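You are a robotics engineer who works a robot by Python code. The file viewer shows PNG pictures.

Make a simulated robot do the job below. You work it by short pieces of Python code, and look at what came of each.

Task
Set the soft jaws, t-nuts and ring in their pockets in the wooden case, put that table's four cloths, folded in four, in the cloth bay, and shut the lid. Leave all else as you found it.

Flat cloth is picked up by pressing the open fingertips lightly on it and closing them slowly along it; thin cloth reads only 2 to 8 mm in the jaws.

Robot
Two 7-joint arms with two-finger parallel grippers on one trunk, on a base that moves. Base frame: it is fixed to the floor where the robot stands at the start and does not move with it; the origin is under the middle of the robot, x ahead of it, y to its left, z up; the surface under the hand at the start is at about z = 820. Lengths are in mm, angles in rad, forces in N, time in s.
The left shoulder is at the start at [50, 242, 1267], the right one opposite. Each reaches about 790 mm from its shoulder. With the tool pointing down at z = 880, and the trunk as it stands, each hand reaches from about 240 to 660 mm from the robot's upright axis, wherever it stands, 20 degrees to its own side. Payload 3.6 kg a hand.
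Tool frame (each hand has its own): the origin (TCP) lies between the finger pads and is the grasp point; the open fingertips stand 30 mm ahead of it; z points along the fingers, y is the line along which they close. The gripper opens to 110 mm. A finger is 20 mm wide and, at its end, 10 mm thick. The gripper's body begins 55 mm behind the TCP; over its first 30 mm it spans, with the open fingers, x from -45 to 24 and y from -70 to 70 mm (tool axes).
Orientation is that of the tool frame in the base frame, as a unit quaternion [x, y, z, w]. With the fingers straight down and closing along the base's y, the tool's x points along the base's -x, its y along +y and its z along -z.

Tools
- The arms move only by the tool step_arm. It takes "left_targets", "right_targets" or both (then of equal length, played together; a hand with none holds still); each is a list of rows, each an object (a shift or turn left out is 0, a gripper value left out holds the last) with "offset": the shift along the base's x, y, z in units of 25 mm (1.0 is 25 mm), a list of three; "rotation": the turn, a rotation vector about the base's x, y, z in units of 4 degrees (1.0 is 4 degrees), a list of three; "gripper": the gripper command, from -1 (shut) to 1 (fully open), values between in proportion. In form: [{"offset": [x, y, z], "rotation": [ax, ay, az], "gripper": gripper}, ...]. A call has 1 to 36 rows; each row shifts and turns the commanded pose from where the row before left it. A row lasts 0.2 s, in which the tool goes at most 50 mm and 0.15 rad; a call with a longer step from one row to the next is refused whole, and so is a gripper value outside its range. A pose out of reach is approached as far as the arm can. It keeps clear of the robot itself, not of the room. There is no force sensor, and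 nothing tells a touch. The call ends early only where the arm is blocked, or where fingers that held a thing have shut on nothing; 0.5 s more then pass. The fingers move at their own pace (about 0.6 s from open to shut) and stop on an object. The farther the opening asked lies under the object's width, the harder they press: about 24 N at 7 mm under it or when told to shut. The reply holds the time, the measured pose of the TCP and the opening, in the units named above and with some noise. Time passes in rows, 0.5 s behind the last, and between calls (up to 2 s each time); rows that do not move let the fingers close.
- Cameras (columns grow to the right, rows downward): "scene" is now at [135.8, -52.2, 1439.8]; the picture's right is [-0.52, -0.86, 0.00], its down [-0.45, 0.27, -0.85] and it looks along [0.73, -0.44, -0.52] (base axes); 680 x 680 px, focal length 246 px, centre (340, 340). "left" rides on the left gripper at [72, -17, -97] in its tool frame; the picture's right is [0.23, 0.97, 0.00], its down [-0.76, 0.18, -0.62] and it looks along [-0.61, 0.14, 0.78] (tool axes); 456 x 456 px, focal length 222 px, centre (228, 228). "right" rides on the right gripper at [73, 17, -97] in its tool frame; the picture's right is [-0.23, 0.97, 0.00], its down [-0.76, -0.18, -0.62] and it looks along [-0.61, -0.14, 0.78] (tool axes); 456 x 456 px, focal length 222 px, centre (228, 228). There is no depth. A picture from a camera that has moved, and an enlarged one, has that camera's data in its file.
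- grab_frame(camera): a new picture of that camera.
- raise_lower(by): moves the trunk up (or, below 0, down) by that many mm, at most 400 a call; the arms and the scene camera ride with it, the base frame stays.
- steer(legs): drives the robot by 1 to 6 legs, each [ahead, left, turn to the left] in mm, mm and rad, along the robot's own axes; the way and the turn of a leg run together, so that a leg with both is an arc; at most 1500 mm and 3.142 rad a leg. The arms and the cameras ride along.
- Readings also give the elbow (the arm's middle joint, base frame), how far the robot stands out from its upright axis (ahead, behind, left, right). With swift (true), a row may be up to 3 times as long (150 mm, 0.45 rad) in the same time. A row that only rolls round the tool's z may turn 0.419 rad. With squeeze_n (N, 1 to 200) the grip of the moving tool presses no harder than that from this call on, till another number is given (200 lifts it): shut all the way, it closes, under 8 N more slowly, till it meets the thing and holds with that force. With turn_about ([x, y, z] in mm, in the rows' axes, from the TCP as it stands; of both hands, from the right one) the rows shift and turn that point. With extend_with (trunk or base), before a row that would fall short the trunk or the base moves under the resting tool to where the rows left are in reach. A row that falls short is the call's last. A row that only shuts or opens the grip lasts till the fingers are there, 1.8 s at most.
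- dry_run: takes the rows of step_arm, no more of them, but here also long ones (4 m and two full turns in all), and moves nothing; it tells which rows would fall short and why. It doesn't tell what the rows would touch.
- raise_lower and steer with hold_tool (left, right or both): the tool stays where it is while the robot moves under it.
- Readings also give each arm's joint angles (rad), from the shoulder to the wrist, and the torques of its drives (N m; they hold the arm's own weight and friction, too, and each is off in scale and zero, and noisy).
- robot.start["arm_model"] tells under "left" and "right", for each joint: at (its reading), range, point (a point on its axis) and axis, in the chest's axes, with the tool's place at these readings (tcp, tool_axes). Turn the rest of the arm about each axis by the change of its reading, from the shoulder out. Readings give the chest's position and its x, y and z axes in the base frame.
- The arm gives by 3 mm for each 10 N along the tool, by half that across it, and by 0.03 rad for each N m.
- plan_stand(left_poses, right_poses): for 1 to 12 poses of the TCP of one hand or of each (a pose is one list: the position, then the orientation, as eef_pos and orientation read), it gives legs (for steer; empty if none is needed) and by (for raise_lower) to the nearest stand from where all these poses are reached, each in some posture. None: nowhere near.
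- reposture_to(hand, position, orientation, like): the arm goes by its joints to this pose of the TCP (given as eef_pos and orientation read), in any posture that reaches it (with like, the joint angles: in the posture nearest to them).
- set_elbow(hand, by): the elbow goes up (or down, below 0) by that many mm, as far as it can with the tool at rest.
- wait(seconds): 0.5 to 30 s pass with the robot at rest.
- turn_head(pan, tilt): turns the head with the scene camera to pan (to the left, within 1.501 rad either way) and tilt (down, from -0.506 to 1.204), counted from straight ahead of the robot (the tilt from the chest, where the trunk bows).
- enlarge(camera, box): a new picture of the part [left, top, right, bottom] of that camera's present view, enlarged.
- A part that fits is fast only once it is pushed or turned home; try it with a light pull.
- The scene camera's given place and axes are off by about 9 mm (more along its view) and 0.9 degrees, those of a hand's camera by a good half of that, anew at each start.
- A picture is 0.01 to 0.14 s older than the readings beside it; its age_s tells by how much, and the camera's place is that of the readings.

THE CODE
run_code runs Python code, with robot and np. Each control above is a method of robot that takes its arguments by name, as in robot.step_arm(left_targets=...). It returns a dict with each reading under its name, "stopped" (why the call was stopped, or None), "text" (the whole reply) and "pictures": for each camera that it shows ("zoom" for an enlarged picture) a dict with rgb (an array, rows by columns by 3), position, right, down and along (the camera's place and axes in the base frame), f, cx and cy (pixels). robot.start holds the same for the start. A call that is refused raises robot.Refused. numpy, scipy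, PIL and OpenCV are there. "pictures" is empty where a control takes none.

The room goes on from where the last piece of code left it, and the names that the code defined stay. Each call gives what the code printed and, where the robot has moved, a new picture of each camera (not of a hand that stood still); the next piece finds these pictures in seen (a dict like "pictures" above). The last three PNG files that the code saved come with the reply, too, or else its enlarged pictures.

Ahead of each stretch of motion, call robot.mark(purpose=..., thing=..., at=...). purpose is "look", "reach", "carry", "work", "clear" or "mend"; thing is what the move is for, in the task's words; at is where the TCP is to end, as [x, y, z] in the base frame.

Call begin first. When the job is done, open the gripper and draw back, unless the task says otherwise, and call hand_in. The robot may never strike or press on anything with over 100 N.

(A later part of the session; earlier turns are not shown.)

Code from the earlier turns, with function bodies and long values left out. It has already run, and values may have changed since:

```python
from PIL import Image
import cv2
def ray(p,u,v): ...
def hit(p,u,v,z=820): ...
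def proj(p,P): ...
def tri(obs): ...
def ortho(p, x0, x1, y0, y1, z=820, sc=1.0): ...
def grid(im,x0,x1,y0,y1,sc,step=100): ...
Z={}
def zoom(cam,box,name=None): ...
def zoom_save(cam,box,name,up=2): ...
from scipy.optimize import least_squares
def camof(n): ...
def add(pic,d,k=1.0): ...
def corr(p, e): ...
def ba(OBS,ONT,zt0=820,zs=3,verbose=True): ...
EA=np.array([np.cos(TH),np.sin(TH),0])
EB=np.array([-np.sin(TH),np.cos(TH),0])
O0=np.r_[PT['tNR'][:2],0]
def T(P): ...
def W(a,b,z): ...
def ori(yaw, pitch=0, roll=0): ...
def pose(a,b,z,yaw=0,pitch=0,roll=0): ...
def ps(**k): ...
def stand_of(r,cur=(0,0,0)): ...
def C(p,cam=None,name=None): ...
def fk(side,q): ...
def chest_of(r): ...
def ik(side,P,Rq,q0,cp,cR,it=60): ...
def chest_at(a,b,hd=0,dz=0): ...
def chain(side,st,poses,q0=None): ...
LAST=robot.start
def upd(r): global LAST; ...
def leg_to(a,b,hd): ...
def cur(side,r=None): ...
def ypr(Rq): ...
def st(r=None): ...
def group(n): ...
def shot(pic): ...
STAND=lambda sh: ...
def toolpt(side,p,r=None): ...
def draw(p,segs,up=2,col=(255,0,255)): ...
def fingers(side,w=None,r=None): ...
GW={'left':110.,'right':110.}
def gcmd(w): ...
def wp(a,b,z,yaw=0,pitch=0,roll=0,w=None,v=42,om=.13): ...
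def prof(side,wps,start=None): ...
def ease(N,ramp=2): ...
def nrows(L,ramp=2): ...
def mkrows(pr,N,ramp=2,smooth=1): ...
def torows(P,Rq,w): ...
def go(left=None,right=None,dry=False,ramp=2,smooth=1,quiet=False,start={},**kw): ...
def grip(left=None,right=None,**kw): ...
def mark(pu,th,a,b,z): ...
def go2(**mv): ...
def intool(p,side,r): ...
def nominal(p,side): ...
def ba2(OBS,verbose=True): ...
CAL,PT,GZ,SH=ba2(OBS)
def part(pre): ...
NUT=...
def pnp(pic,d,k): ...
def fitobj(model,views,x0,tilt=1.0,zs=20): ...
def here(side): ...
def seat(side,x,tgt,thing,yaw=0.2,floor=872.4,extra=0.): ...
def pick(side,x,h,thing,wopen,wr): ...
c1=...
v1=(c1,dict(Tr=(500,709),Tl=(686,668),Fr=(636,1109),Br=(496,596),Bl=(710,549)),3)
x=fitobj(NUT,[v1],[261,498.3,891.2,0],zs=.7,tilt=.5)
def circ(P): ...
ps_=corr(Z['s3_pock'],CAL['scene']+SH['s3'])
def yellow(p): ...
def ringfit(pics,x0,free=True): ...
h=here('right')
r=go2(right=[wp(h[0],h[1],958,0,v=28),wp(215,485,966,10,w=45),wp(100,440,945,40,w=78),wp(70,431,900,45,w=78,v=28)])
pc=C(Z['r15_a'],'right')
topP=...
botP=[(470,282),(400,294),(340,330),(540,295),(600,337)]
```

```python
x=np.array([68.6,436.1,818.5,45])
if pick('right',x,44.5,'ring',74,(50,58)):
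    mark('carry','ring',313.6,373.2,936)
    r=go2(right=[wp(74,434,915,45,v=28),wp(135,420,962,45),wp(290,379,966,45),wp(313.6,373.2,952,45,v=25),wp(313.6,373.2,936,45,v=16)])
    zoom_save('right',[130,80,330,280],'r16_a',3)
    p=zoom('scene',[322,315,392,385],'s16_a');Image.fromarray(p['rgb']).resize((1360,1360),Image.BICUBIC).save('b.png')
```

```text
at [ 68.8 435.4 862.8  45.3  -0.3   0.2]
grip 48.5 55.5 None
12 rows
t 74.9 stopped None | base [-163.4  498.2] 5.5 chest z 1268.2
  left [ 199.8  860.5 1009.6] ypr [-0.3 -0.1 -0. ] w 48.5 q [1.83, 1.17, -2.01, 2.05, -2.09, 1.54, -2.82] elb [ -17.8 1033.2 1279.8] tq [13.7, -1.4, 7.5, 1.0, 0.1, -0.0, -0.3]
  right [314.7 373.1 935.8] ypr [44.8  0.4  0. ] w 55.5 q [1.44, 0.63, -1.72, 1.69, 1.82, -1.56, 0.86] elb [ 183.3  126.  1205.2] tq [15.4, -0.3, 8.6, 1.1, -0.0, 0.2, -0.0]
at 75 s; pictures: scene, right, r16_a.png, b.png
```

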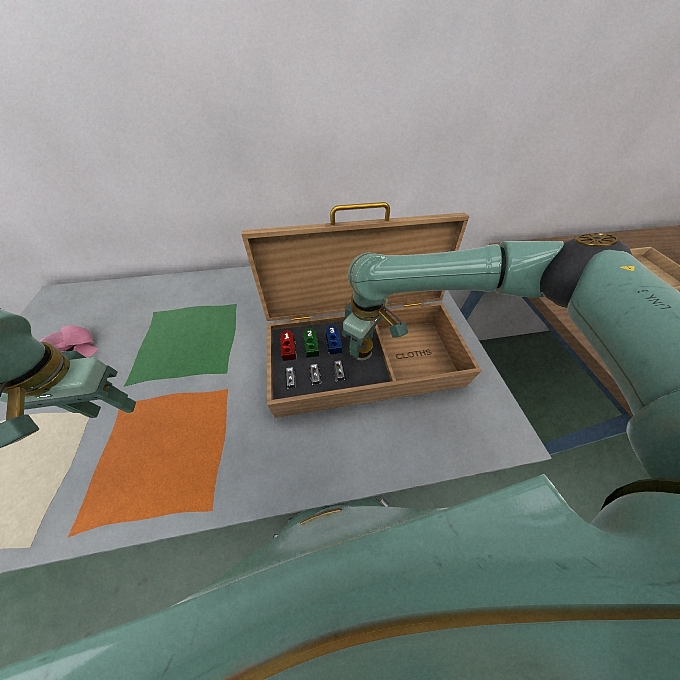

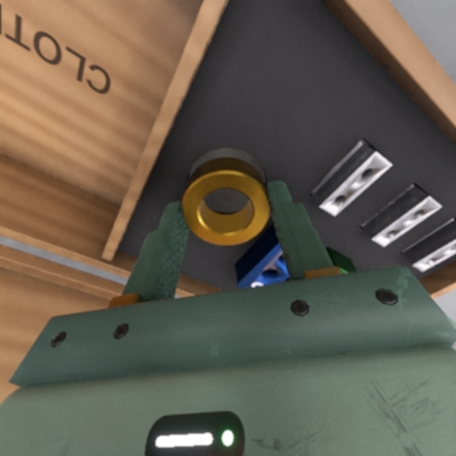

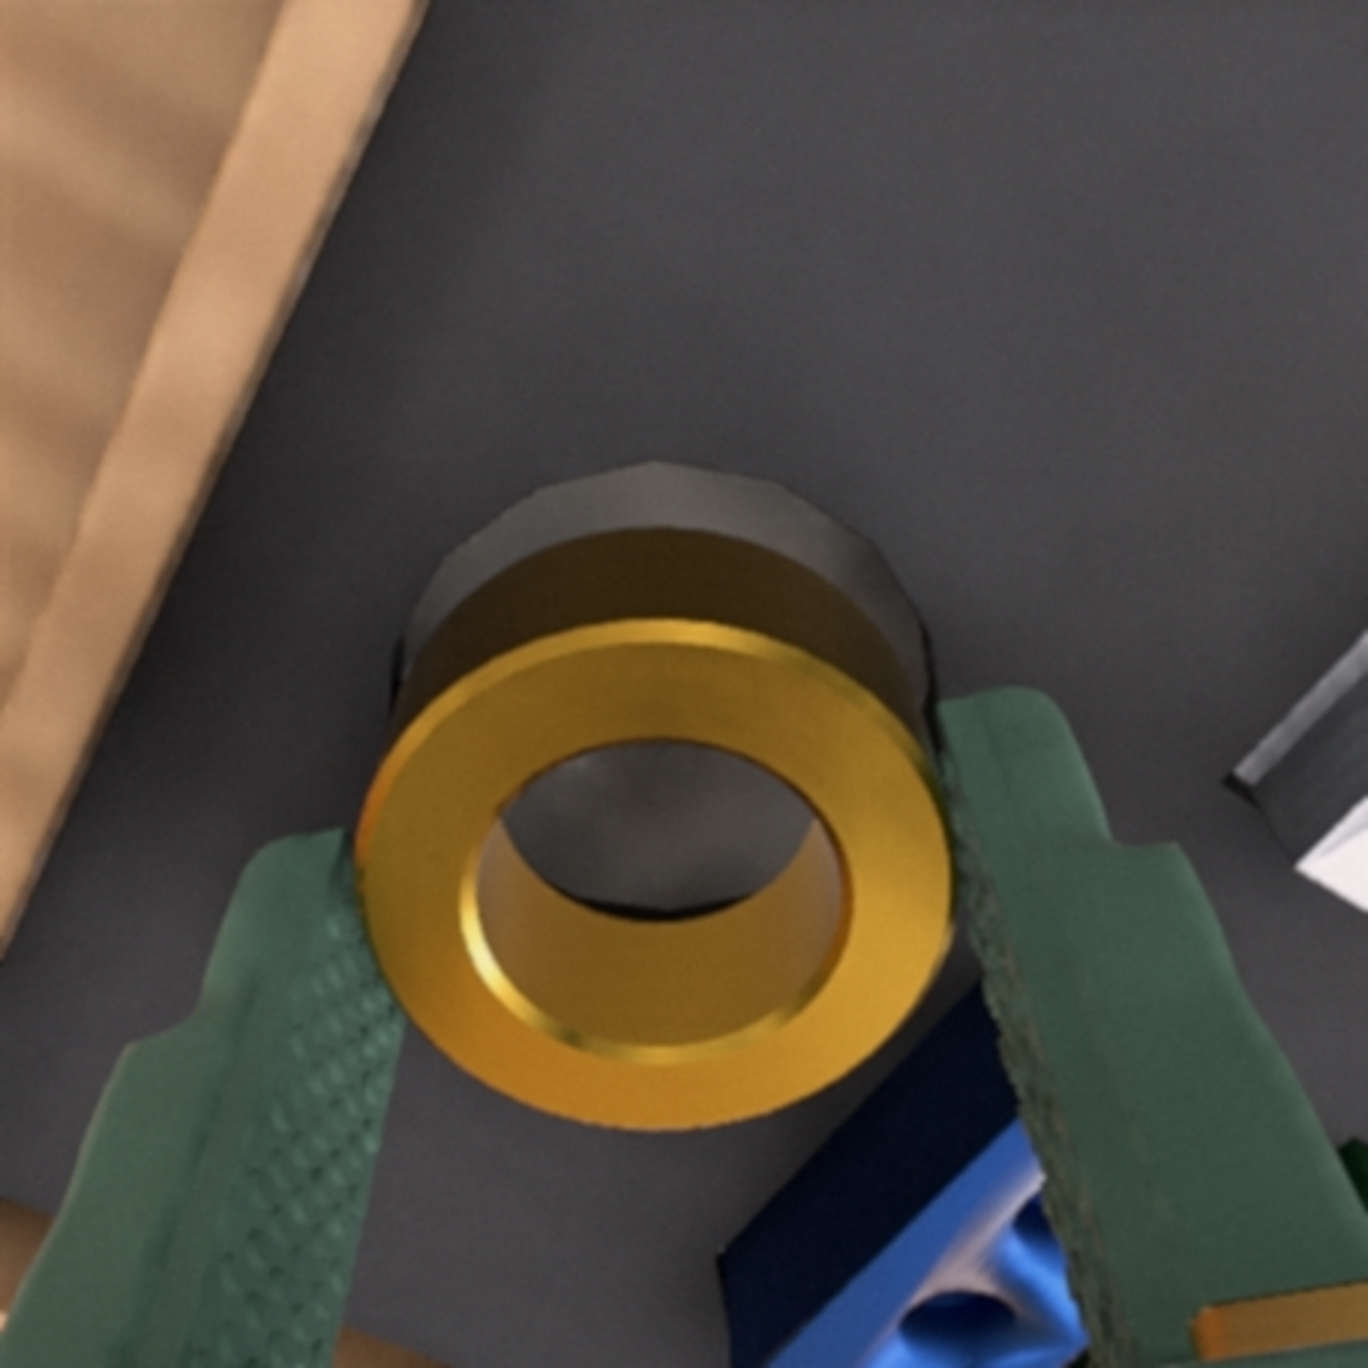

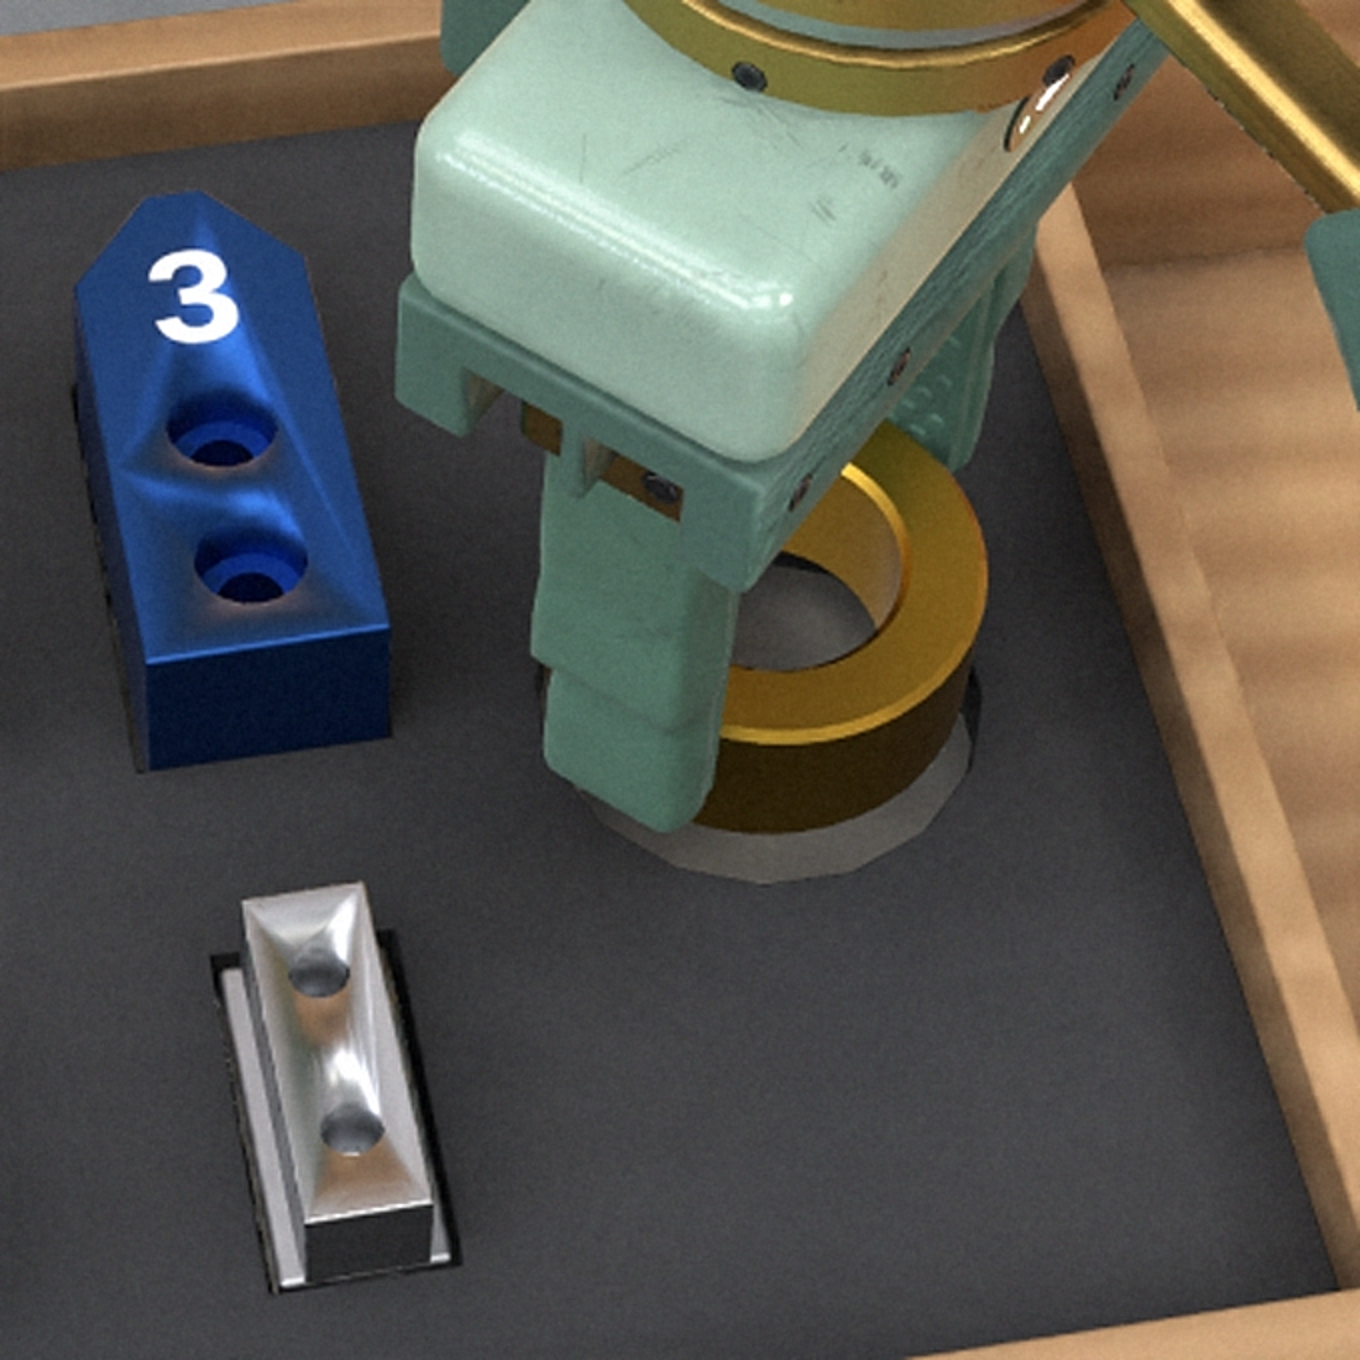

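```python
pc=C(Z['r16_a'],'right')
rim=[(655,460),(535,490),(443,555),(398,640),(778,481),(872,540),(925,622)]
for z in(883,884,885): print('rim',z,circ([T(hit(pc,u/3,v/3,z)) for u,v in rim]))
top=[(356,870),(375,780),(440,695),(540,640),(660,617),(780,640),(880,705),(940,790),(955,900),(915,1005),(800,1100),(660,1132),(520,1100),(410,1020),(368,940)]
bot=[(655,526),(560,543),(470,600),(760,545),(850,612)]
zb=here('right')[2]-44.3
print('bot',zb,circ([T(hit(pc,u/3,v/3,zb)) for u,v in bot]))
for z in(zb+22,zb+23,zb+24): print('top',z,circ([T(hit(pc,u/3,v/3,z)) for u,v in top]))
cp_=circ([T(hit(pc,u/3,v/3,884.2)) for u,v in rim])[0];cr_=circ([T(hit(pc,u/3,v/3,zb+23)) for u,v in top])[0]
print(cp_-cr_)
if np.abs(cp_-cr_).max()<2.5: r=seat('right',np.r_[cr_,zb,0],cp_,'ring',yaw=0,floor=874)
```

```text
rim 883 (array([314.2, 373.6]), np.float64(30.004889196726634), np.float64(0.12279841972590727))
rim 884 (array([313.8, 373.3]), np.float64(29.801269349466722), np.float64(0.12196508235529296))
rim 885 (array([313.3, 373. ]), np.float64(29.597649502205442), np.float64(0.12113174498464799))
bot 891.5 (array([313.4, 371.9]), np.float64(25.148329509605784), np.float64(0.07107413558823608))
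top 913.5 (array([315.5, 373.4]), np.float64(28.02001248862458), np.float64(0.2867520655752044))
top 914.5 (array([314.9, 373.1]), np.float64(27.78023293728038), np.float64(0.2842982022281435))
top 915.5 (array([314.3, 372.7]), np.float64(27.540453385938935), np.float64(0.2818443388810961))
[-1.2  0.2]
shift [ -1.2   0.2 -17.5] yaw 0.0
4 rows
t 76.1 stopped None | base [-163.4  498.2] 5.5 chest z 1268.2
  left [ 199.6  860.6 1009.6] ypr [-0.3 -0.1 -0. ] w 48.5 q [1.83, 1.17, -2.01, 2.05, -2.09, 1.54, -2.82] elb [ -17.8 1033.2 1279.8] tq [13.2, -1.2, 7.8, 1.0, 0.1, -0.1, -0.3]
  right [312.7 373.1 919.2] ypr [44.8  0.3  0.2] w 55.5 q [1.4, 0.63, -1.73, 1.66, 1.78, -1.53, 0.85] elb [ 181.6  127.6 1194.8] tq [15.2, -0.5, 8.1, 0.7, -0.0, 0.0, -0.1]
at 76 s; pictures: scene, right
```

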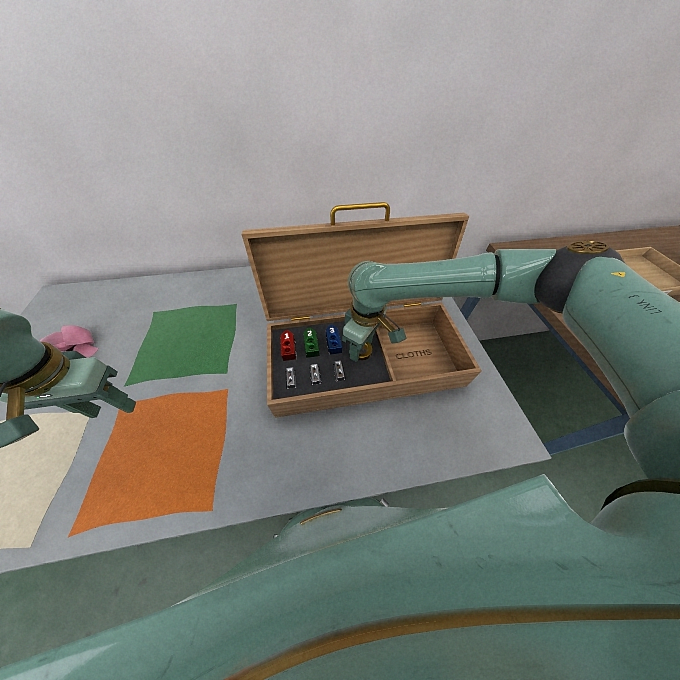

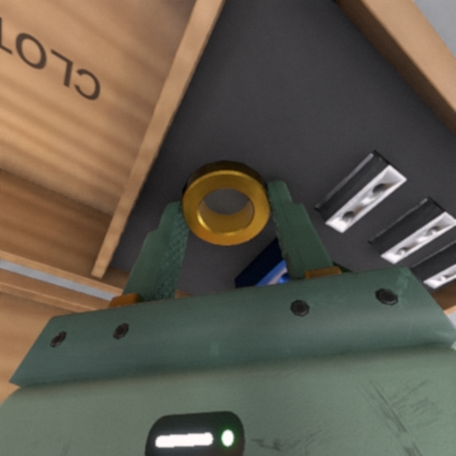

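```python
stn=(-145,750,0,0)
chain('right',stn,[(170,765,950,90),(163,762,848,90),(150,762,975,90),(300,762,860,90),(245,830,900,0),(245,863,848,0),(245,863,985,0),(280,450,1080,0),(314,140,985,0),(314,280,866,0)],LAST['right_joint angles'])
chain('left',stn,[(170,965,950,90),(165,965,848,90),(150,965,975,90),(300,965,860,90),(200,1150,980,45)],LAST['left_joint angles'])
r=robot.plan_stand(right_poses=[pose(476,765,848,90)],left_poses=[pose(476,962,848,90)]);print(stand_of(r,LAST['robot x, y, heading']))
```

```text
right (170, 765, 950, 90) [1.43, 0.17, -1.79, 1.93, 1.79, -1.7, 0.75] 0.0 0.0 elbow [ 208.4  482.9 1192.7]
right (163, 762, 848, 90) [1.2, 0.16, -1.87, 1.76, 1.51, -1.58, 0.63] 0.2 0.0 elbow [ 182.3  485.8 1122.9]
right (150, 762, 975, 90) [1.49, 0.17, -1.77, 2.03, 1.85, -1.73, 0.85] 0.0 0.0 elbow [ 212.2  482.9 1210.4]
right (300, 762, 860, 90) [1.23, 0.09, -1.69, 1.27, 1.66, -1.56, 0.15] 0.0 0.0 elbow [ 189.2  508.4 1135.2]
right (245, 830, 900, 0) [1.34, -0.06, -1.78, 1.38, 1.76, -1.59, 1.97] 0.2 0.0 elbow [ 198.1  554.6 1166.4]
right (245, 863, 848, 0) [1.21, -0.2, -1.8, 1.1, 1.67, -1.51, 1.85] 0.1 0.0 elbow [ 173.4  599.  1133.4]
right (245, 863, 985, 0) [1.5, -0.14, -1.7, 1.38, 1.97, -1.73, 2.07] 0.2 0.001 elbow [ 206.1  579.1 1216.6]
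right (280, 450, 1080, 0) [1.67, 1.09, -1.59, 1.98, 2.19, -1.91, 1.5] 0.0 0.0 elbow [  75.3  245.2 1270.2]
right (314, 140, 985, 0) [1.39, 1.19, -1.5, 0.97, 2.08, -1.64, 0.27] 0.1 0.0 elbow [  44.6  230.  1231.7]
right (314, 280, 866, 0) [1.2, 1.08, -1.61, 1.3, 1.83, -1.29, 0.6] 0.0 0.0 elbow [  59.8  246.8 1190.6]
left (170, 965, 950, 90) [1.41, 0.98, -1.8, 2.32, -2.46, 1.62, -0.66] 0.0 0.0 elbow [  95.1 1234.9 1212.8]
left (165, 965, 848, 90) [1.19, 0.89, -1.88, 2.11, -2.61, 1.41, -0.58] 0.2 0.0 elbow [  95.2 1217.3 1161.5]
left (150, 965, 975, 90) [1.45, 1.02, -1.78, 2.42, -2.45, 1.68, -0.63] 0.0 0.0 elbow [  88.8 1241.8 1223.2]
left (300, 965, 860, 90) [1.29, 0.71, -1.76, 1.64, -2.3, 1.39, -0.94] 0.0 0.0 elbow [ 140.5 1174.4 1170.3]
left (200, 1150, 980, 45) [1.64, 1.46, -1.9, 2.11, -2.19, 1.52, -2.13] 0.0 0.0 elbow [ -32.6 1298.6 1257.2]
(array([-117.7,  804. ]), np.float64(5.5), -100.0)
at 76 s; pictures: scene
```

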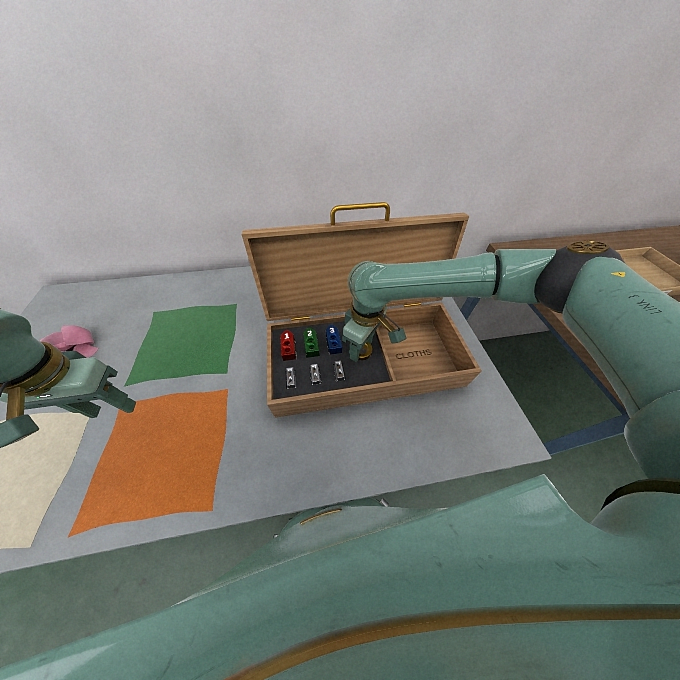

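```python
h=here('right')
mark('clear','ring',h[0],h[1],958);r=grip(right=68)
mark('reach','cloths',163,762,950)
r=go2(right=[wp(h[0],h[1],958,45,v=28),wp(270,410,968,58),wp(132,508,950,95.5,w=48)],left=[wp(114,712,950,95.5,w=48)])
if r:
    r=upd(robot.steer(legs=[leg_to(-130,775,0)]));st()
    r=upd(robot.turn_head(pan=0.0,tilt=0.95))
```

```text
grip 48.5 68.5 None
15 rows
t 80.2 stopped None | base [-163.4  498.2] 5.5 chest z 1268.2
  left [113.4 712.1 950.5] ypr [95.7  0.4  0.3] w 48.5 q [1.37, 0.89, -1.78, 2.36, -2.52, 1.7, -0.56] elb [  48.6  986.4 1200. ] tq [13.2, 1.8, 6.1, 4.1, 0.2, -0.2, -0.3]
  right [131.3 508.  950.1] ypr [95.7 -0.1 -0.2] w 49.2 q [1.44, 0.27, -1.81, 2.08, 1.76, -1.7, 0.81] elb [ 210.7  235.3 1194. ] tq [11.7, -0.7, 7.2, 1.4, 0.0, 0.1, -0.0]
t 82.8 stopped None | base [-128.   770.5] -0.4 chest z 1268.1
  left [168.9 958.6 950.7] ypr [90.1  0.3  0.3] w 48.5 q [1.37, 0.89, -1.78, 2.36, -2.52, 1.7, -0.56] elb [ 131.2 1238.5 1199.9] tq [13.0, 0.8, 6.3, 3.9, 0.0, -0.0, -0.2]
  right [165.5 754.  949.9] ypr [89.9  0.1 -0.2] w 49.2 q [1.44, 0.27, -1.81, 2.08, 1.75, -1.7, 0.81] elb [ 218.7  474.3 1192.9] tq [12.0, -1.4, 7.0, 1.6, -0.0, 0.0, 0.0]
at 84 s; pictures: scene, right, left
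```

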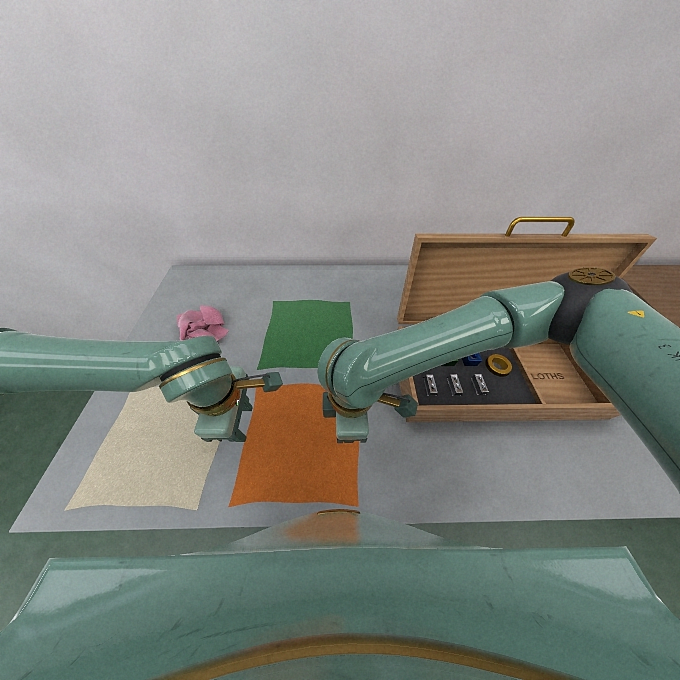

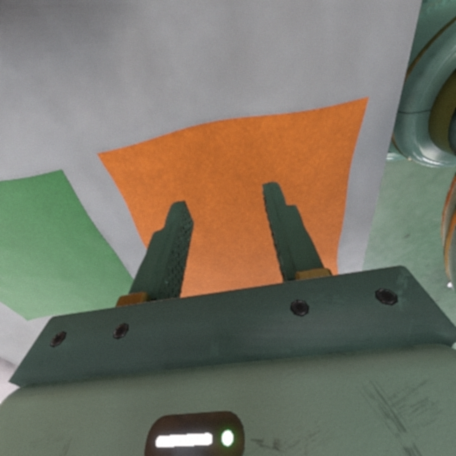

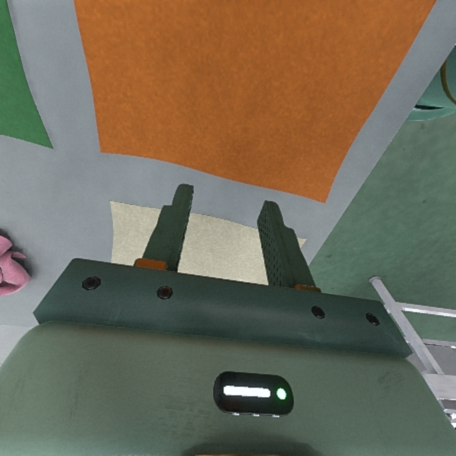

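```python
ZT=818.5
def hT(p,cam,u,v,z=ZT): return T(hit(C(p,cam),u,v,z))[:2]
print('R',hT(seen['right'],'right',98,154),hT(seen['right'],'right',367.5,97.5),'edge mid',hT(seen['right'],'right',228,119),'green NR',hT(seen['right'],'right',62,169))
print('L',hT(seen['left'],'left',100.5,152),hT(seen['left'],'left',326,203),'edge mid',hT(seen['left'],'left',215,177),'green NL',hT(seen['left'],'left',53,148))
print('S',[hT(seen['scene'],'scene',u,v,817.3) for u,v in[(229,505),(358,506),(258,384),(257,367),(273,301),(350,302),(65,510),(197,510),(409,421)]])
def orthoT(p,a0,a1,b0,b1,z=817.3,sc=2.,step=50,lines=True):
    H=int((a1-a0)*sc);Wd=int((b1-b0)*sc);A=a1-(np.arange(H)+.5)/sc;Bv=b1-(np.arange(Wd)+.5)/sc
    G=O0+A[:,None,None]*EA+Bv[None,:,None]*EB+np.array([0,0,z]);uv=proj(p,G).astype(np.float32);uv[((G-p['position'])@p['along'])<=0]=-10
    im=cv2.remap(np.ascontiguousarray(p['rgb']),uv[...,0]-.5,uv[...,1]-.5,cv2.INTER_CUBIC)
    if lines:
        ov=im.copy()
        for a in range(int(np.ceil(a0/step)*step),int(a1)+1,step): r_=int((a1-a)*sc);cv2.line(ov,(0,r_),(Wd,r_),(255,255,255),1)
        for b in range(int(np.ceil(b0/step)*step),int(b1)+1,step): c=int((b1-b)*sc);cv2.line(ov,(c,0),(c,H),(255,255,255),1)
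        im=cv2.addWeighted(im,.7,ov,.3,0)
        for a in range(int(np.ceil(a0/step)*step),int(a1)+1,step): cv2.putText(im,str(a),(2,int((a1-a)*sc)-2),0,.42,(0,0,255),1,cv2.LINE_AA)
        for b in range(int(np.ceil(b0/step)*step),int(b1)+1,step): cv2.putText(im,str(b),(int((b1-b)*sc)+2,12),0,.42,(0,0,255),1,cv2.LINE_AA)
    return im
def boxof(cam,a0,a1,b0,b1,z0=817,z1=830):
    p=C(robot.grab_frame(camera=cam)['pictures'][cam],cam);uv=proj(p,np.array([W(a,b,z) for a in(a0,a1) for b in(b0,b1) for z in(z0,z1)]));N=p['rgb'].shape[0]
    lo,hi=uv.min(0),uv.max(0);s_=min(max(hi-lo),N);c=np.clip((lo+hi)/2,s_/2,N-s_/2);return [c[0]-s_/2,c[1]-s_/2,c[0]+s_/2,c[1]+s_/2]
def top(a0,a1,b0,b1,name='top.png',z=817.3,sc=None,cam='scene'):
    p=C(zoom(cam,boxof(cam,a0,a1,b0,b1)),cam);sc=sc or 900/max(a1-a0,b1-b0);Image.fromarray(orthoT(p,a0,a1,b0,b1,z,sc)).save(name);return p
def view(cam,a0,a1,b0,b1,z0=817,z1=860,name='v.png',up=None):
    p=C(zoom(cam,boxof(cam,a0,a1,b0,b1,z0,z1)),cam);up=up or (1 if cam=='scene' else 2);n=p['rgb'].shape
    Image.fromarray(p['rgb']).resize((n[1]*up,n[0]*up),Image.BICUBIC).save(name);return p
view('scene',230,400,330,500,870,900,'a.png')
Z['pink4']=view('scene',390,580,1090,1290,817,870,'b.png')
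```

```text
R [295.3 727.5] [ 33.4 735.6] edge mid [157.8 725.1] green NR [342.4 733.4]
L [297.3 987.8] [ 33.  993.3] edge mid [174.3 989.3] green NL [344.8 994.2]
S [array([ 37.5, 993.6]), array([ 31.6, 734.2]), array([303.3, 983. ]), array([354.9, 995. ]), array([609.8, 987.2]), array([603.8, 727.1]), array([  34.5, 1314.5]), array([  30.2, 1054.9]), array([200.8, 599.9])]
at 84 s; pictures: a.png, b.png
```

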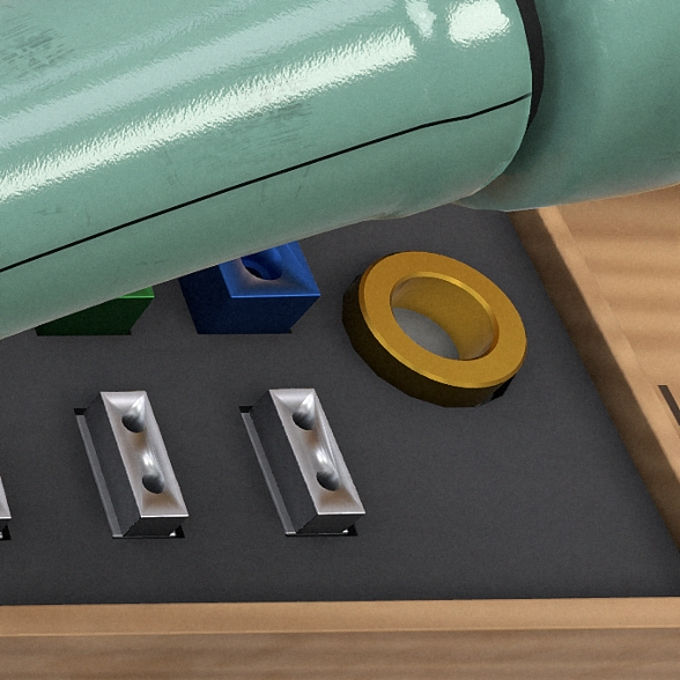

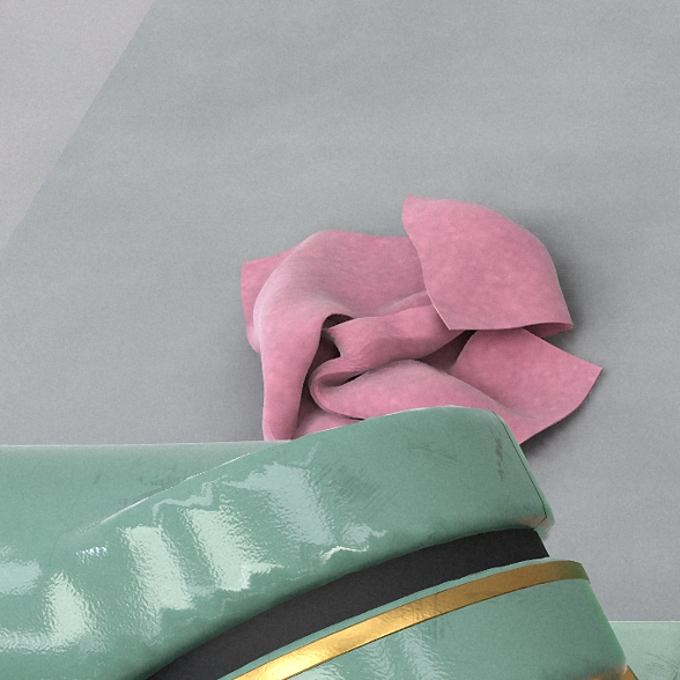

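```python
mark('reach','cloths',164.3,756,847)
r=go(right=[wp(164.3,756,860,90,v=30),wp(164.3,756,847,90,v=8)],left=[wp(165.1,962,860,90,v=30),wp(165.1,962,847,90,v=8)],ramp=1,smooth=0)
```

```text
6 rows
t 85.9 stopped None | base [-128.   770.5] -0.4 chest z 1268.6
  left [164.7 962.  851.2] ypr [89.9  0.2 -0.1] w 48.5 q [1.15, 0.83, -1.86, 2.15, -2.68, 1.49, -0.51] elb [ 121.  1226.7 1149. ] tq [8.1, 1.3, 1.6, 3.6, 0.2, -0.3, -0.2]
  right [164.1 756.3 850.6] ypr [90.1 -0.   0. ] w 47.2 q [1.21, 0.25, -1.9, 1.88, 1.48, -1.58, 0.66] elb [ 194.8  481.4 1126. ] tq [9.3, -1.6, 3.6, 1.5, -0.0, 0.1, 0.1]
at 86 s; pictures: scene, right, left
```

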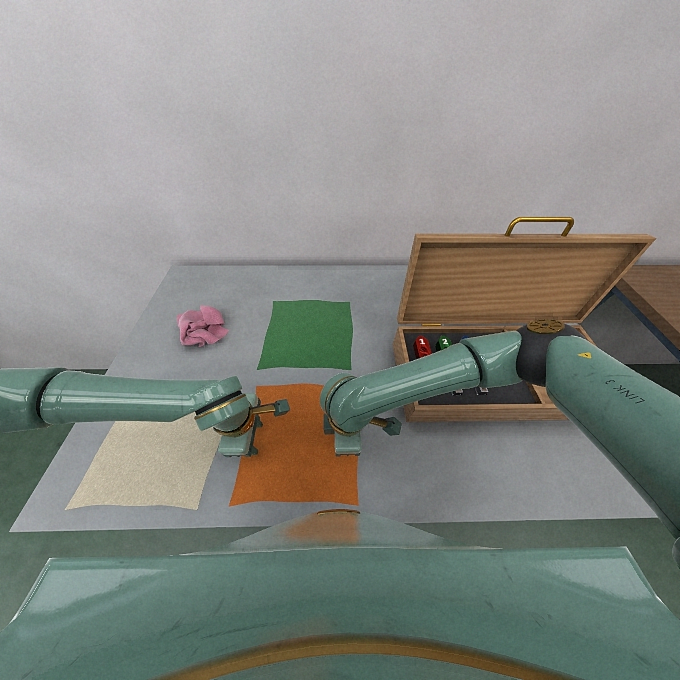

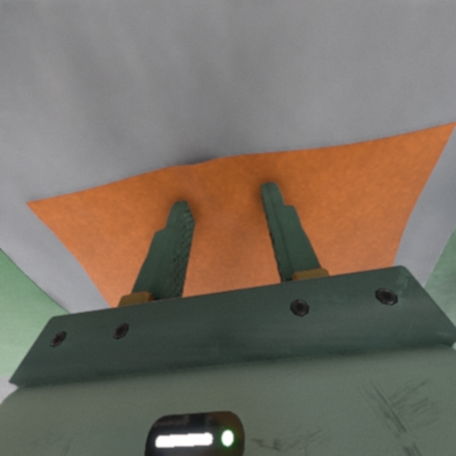

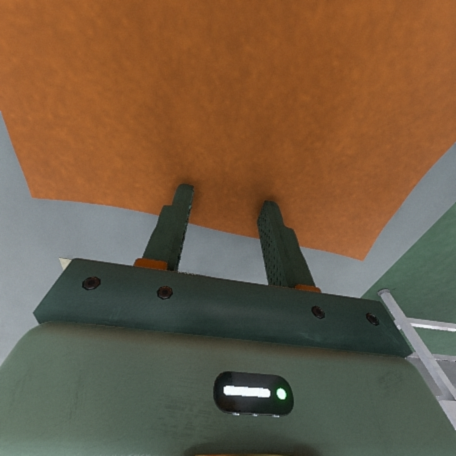

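```python
def pinch(sides,dz=-1.2,step=6,shift=None,**kw):
    rows={}
    n=max(int(np.ceil((GW[sd]-13)/step)) for sd in sides)
    for sd in sides:
        ws=list(np.linspace(GW[sd],13,n+1)[1:])+[0,0];rr=[dict(gripper=gcmd(w)) for w in ws]
        if shift is not None:
            d=np.diff(np.r_[GW[sd],ws])/-GW[sd]
            for q,f in zip(rr,d): q['offset']=((shift[sd][0]*EA+shift[sd][1]*EB)*f/25).tolist()
        rr[0]['offset']=(np.array(rr[0].get('offset',[0,0,0]))+[0,0,dz/25]).tolist();rows[sd+'_targets']=rr;GW[sd]=0
    r=upd(robot.step_arm(**rows,**kw));st();return r
mark('work','cloths',164.3,756,850)
r=pinch(['left','right'])
p=zoom('right',[130,110,330,310]);Image.fromarray(p['rgb']).resize((912,912),Image.BICUBIC).save('a.png')
view('scene',20,310,710,1010,817,860,'b.png');
```

```text
t 92.7 stopped None | base [-128.   770.5] -0.4 chest z 1268.5
  left [163.7 961.6 851.2] ypr [89.7 -0.1 -0.2] w 5.2 q [1.15, 0.84, -1.86, 2.16, -2.68, 1.48, -0.52] elb [ 119.7 1227.1 1149. ] tq [9.1, 2.4, 2.1, 1.9, -0.4, -0.3, -0.3]
  right [163.3 756.4 850.6] ypr [89.9  0.2  0. ] w 5.0 q [1.21, 0.25, -1.89, 1.88, 1.48, -1.58, 0.66] elb [ 194.   481.1 1125. ] tq [9.4, -0.1, 3.3, 0.4, -0.3, -0.3, 0.0]
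at 93 s; pictures: scene, right, left, a.png, b.png
```

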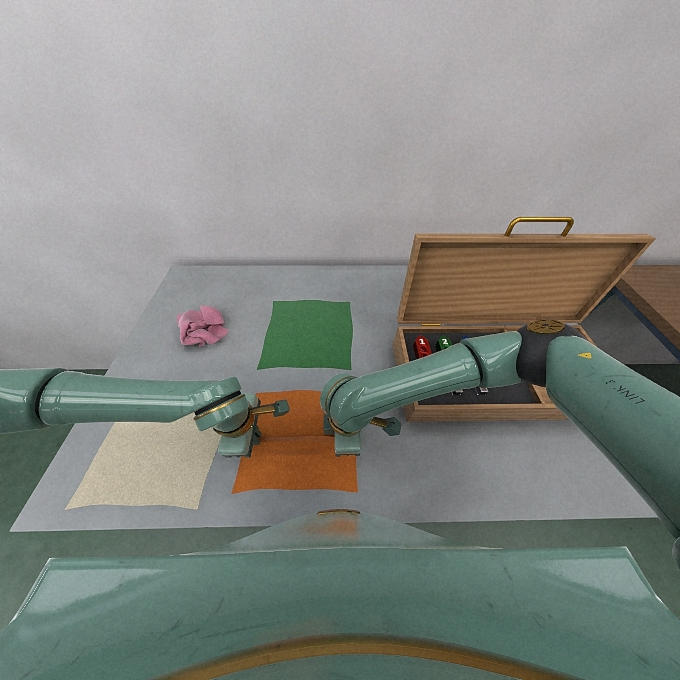

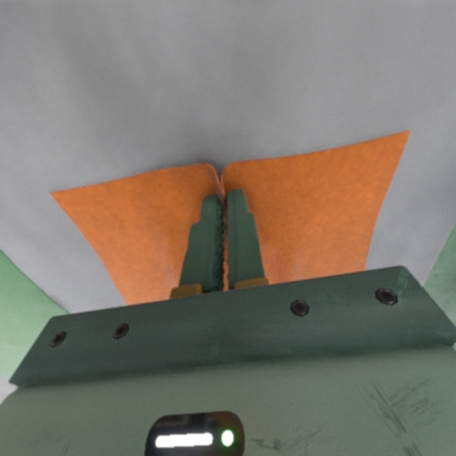

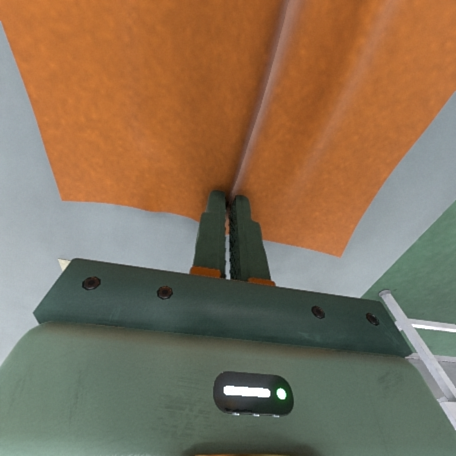

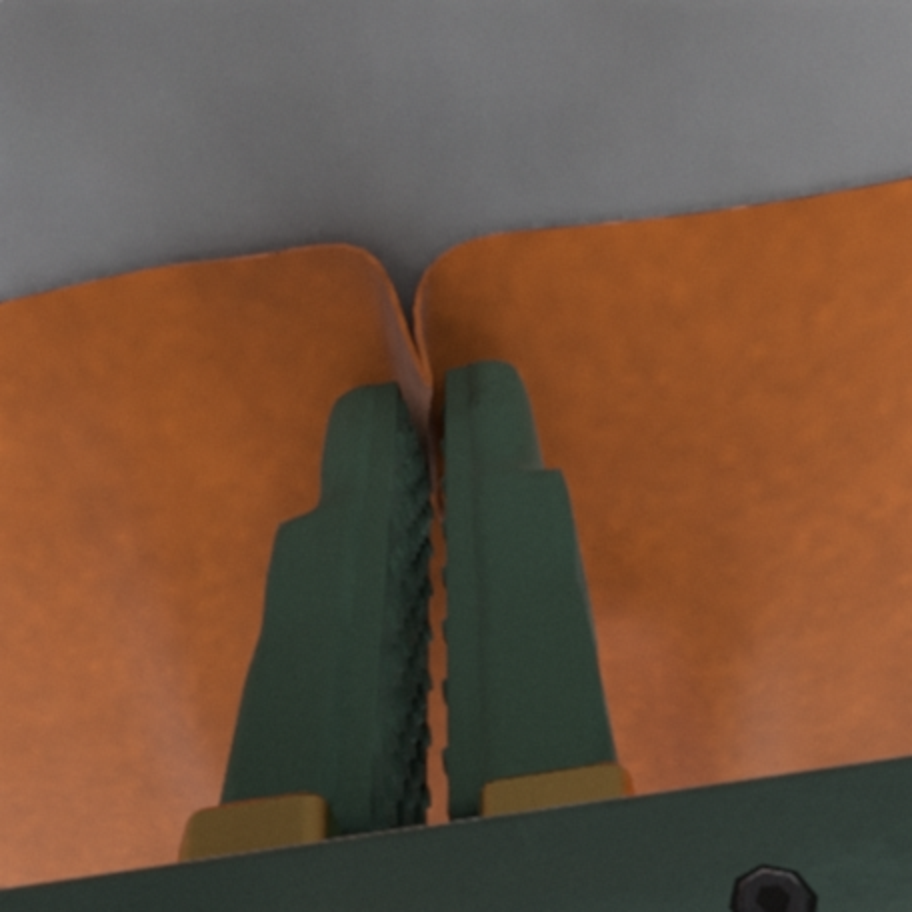

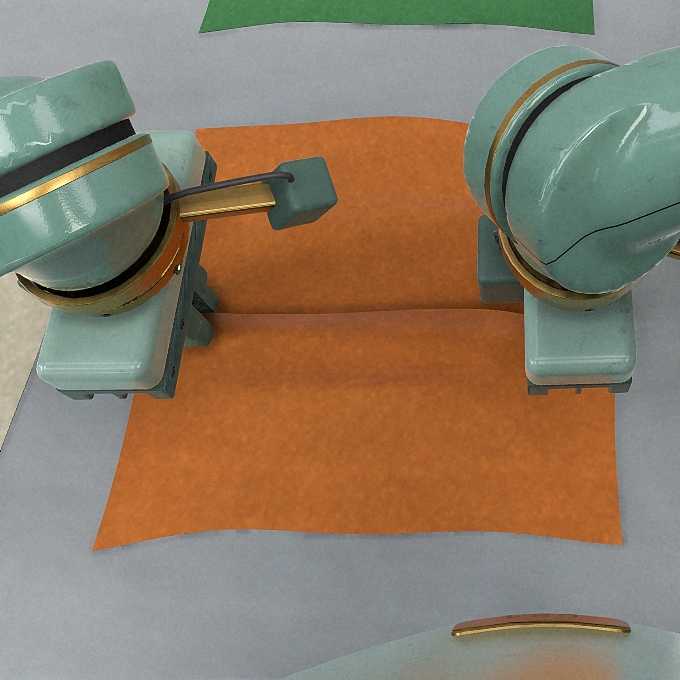

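```python
def S(a,b,z,yaw=0,pitch=0,roll=0): return (W(a,b,z),ori(yaw,pitch,roll))
mark('work','cloths',158,755,972)
r=go2(right=[wp(158,755,972,90,v=26)],left=[wp(159,962,972,90,v=26)],start=dict(right=S(164.1,756.3,845.8,90),left=S(164.7,962,845.8,90)))
view('scene',20,310,710,1010,817,950,'b.png');
```

```text
7 rows
t 94.5 stopped None | base [-128.   770.5] -0.4 chest z 1267.8
  left [158.6 962.7 972.6] ypr [90.2 -0.2 -0. ] w 2.0 q [1.4, 0.93, -1.75, 2.44, -2.49, 1.74, -0.55] elb [ 124.8 1246.5 1210. ] tq [12.6, 1.0, 5.8, 3.3, 0.1, -0.0, -0.3]
  right [157.8 755.1 972.1] ypr [89.9  0.2  0.1] w 2.0 q [1.49, 0.26, -1.79, 2.13, 1.82, -1.72, 0.85] elb [ 222.2  475.9 1209.1] tq [12.0, -1.6, 6.7, 1.3, 0.0, 0.0, -0.0]
at 96 s; pictures: scene, right, left, b.png
```

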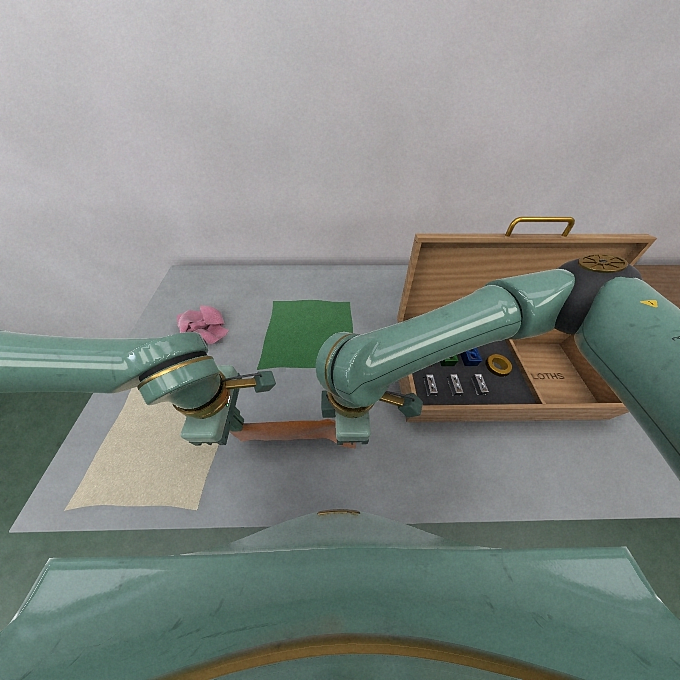

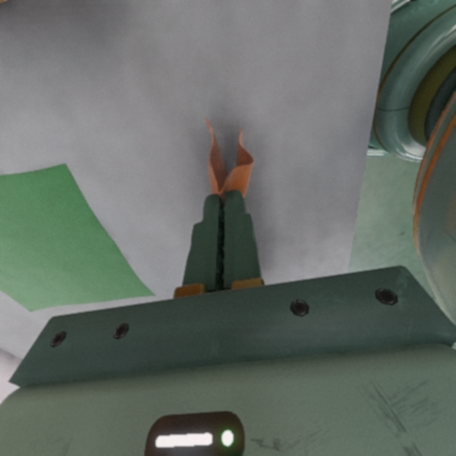

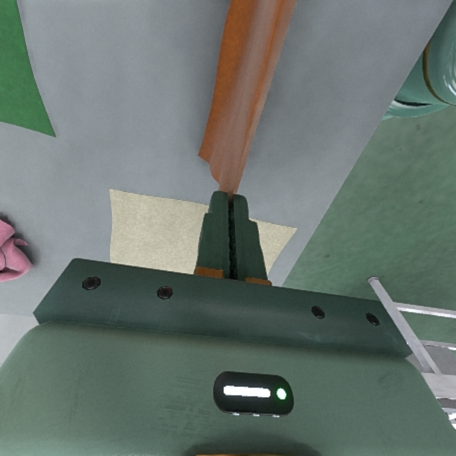

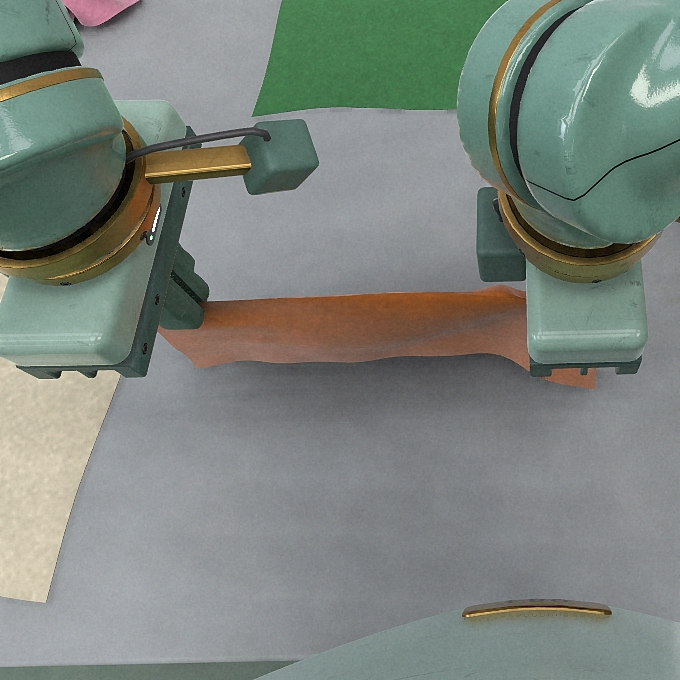

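```python
def laypath(a0,b,dirn,z0=972,yaw=90,v=24):
    return [wp(a0+dirn*42,b,z0-22,yaw,0,0,v=v),wp(a0+dirn*85,b,z0-55,yaw,0,dirn*5,v=v),wp(a0+dirn*120,b,z0-90,yaw,0,dirn*11,v=v),wp(a0+dirn*143,b,860,yaw,0,dirn*15,v=v*.8)]
mark('work','cloths',301,755,860)
r=go2(right=laypath(158,755,1),left=laypath(159,962,1))
view('scene',100,400,710,1010,817,860,'b.png');
```

```text
10 rows
t 98.1 stopped None | base [-128.   770.5] -0.4 chest z 1267.9
  left [302.7 961.5 859.3] ypr [89.6  0.1 15. ] w 2.0 q [1.28, 0.58, -1.74, 1.46, -2.11, 1.59, -1.15] elb [ 178.1 1160.7 1162. ] tq [19.0, 1.6, 7.4, 3.1, 0.2, 0.0, -0.2]
  right [301.2 754.2 859.8] ypr [90.2 -0.  14.9] w 2.0 q [1.23, 0.12, -1.67, 1.17, 1.98, -1.68, -0.01] elb [ 203.6  522.2 1136.1] tq [15.6, -1.7, 5.9, 1.6, 0.1, 0.1, 0.1]
at 98 s; pictures: scene, right, left, b.png
```

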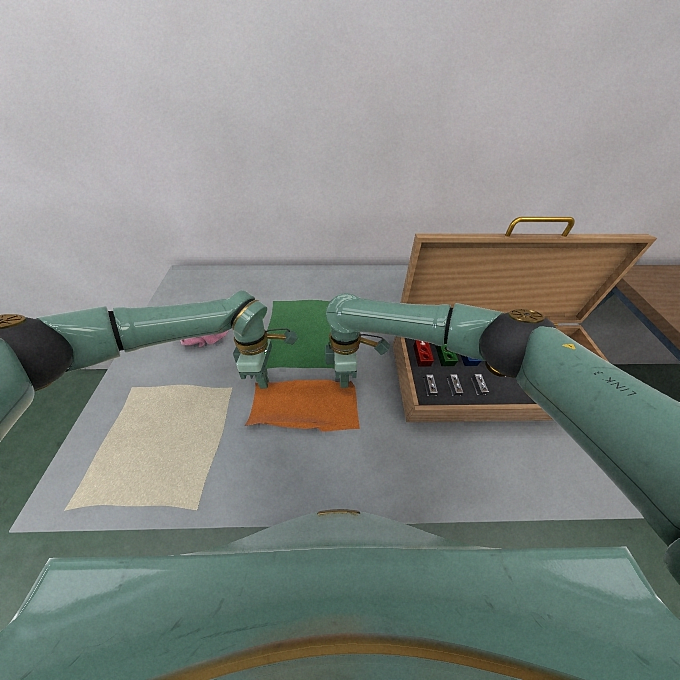

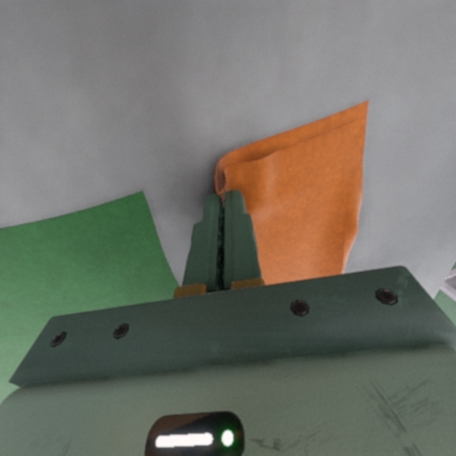

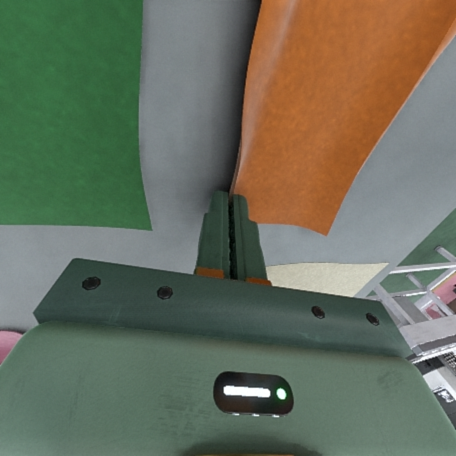

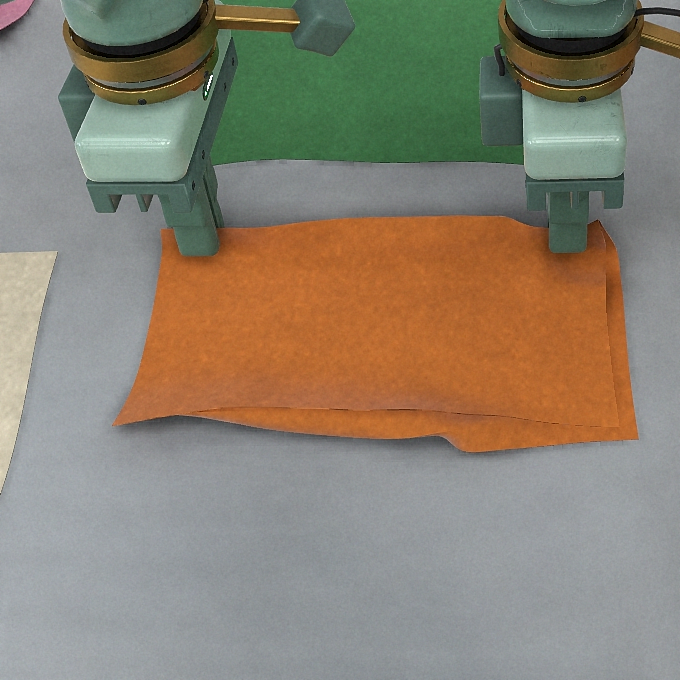

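```python
view('scene',140,240,860,1010,817,835,'a.png',up=2)
view('scene',140,240,720,870,817,835,'b.png',up=2)
view('left',150,300,860,1010,817,835,'c.png');
```

```text
at 98 s; pictures: a.png, b.png, c.png
```

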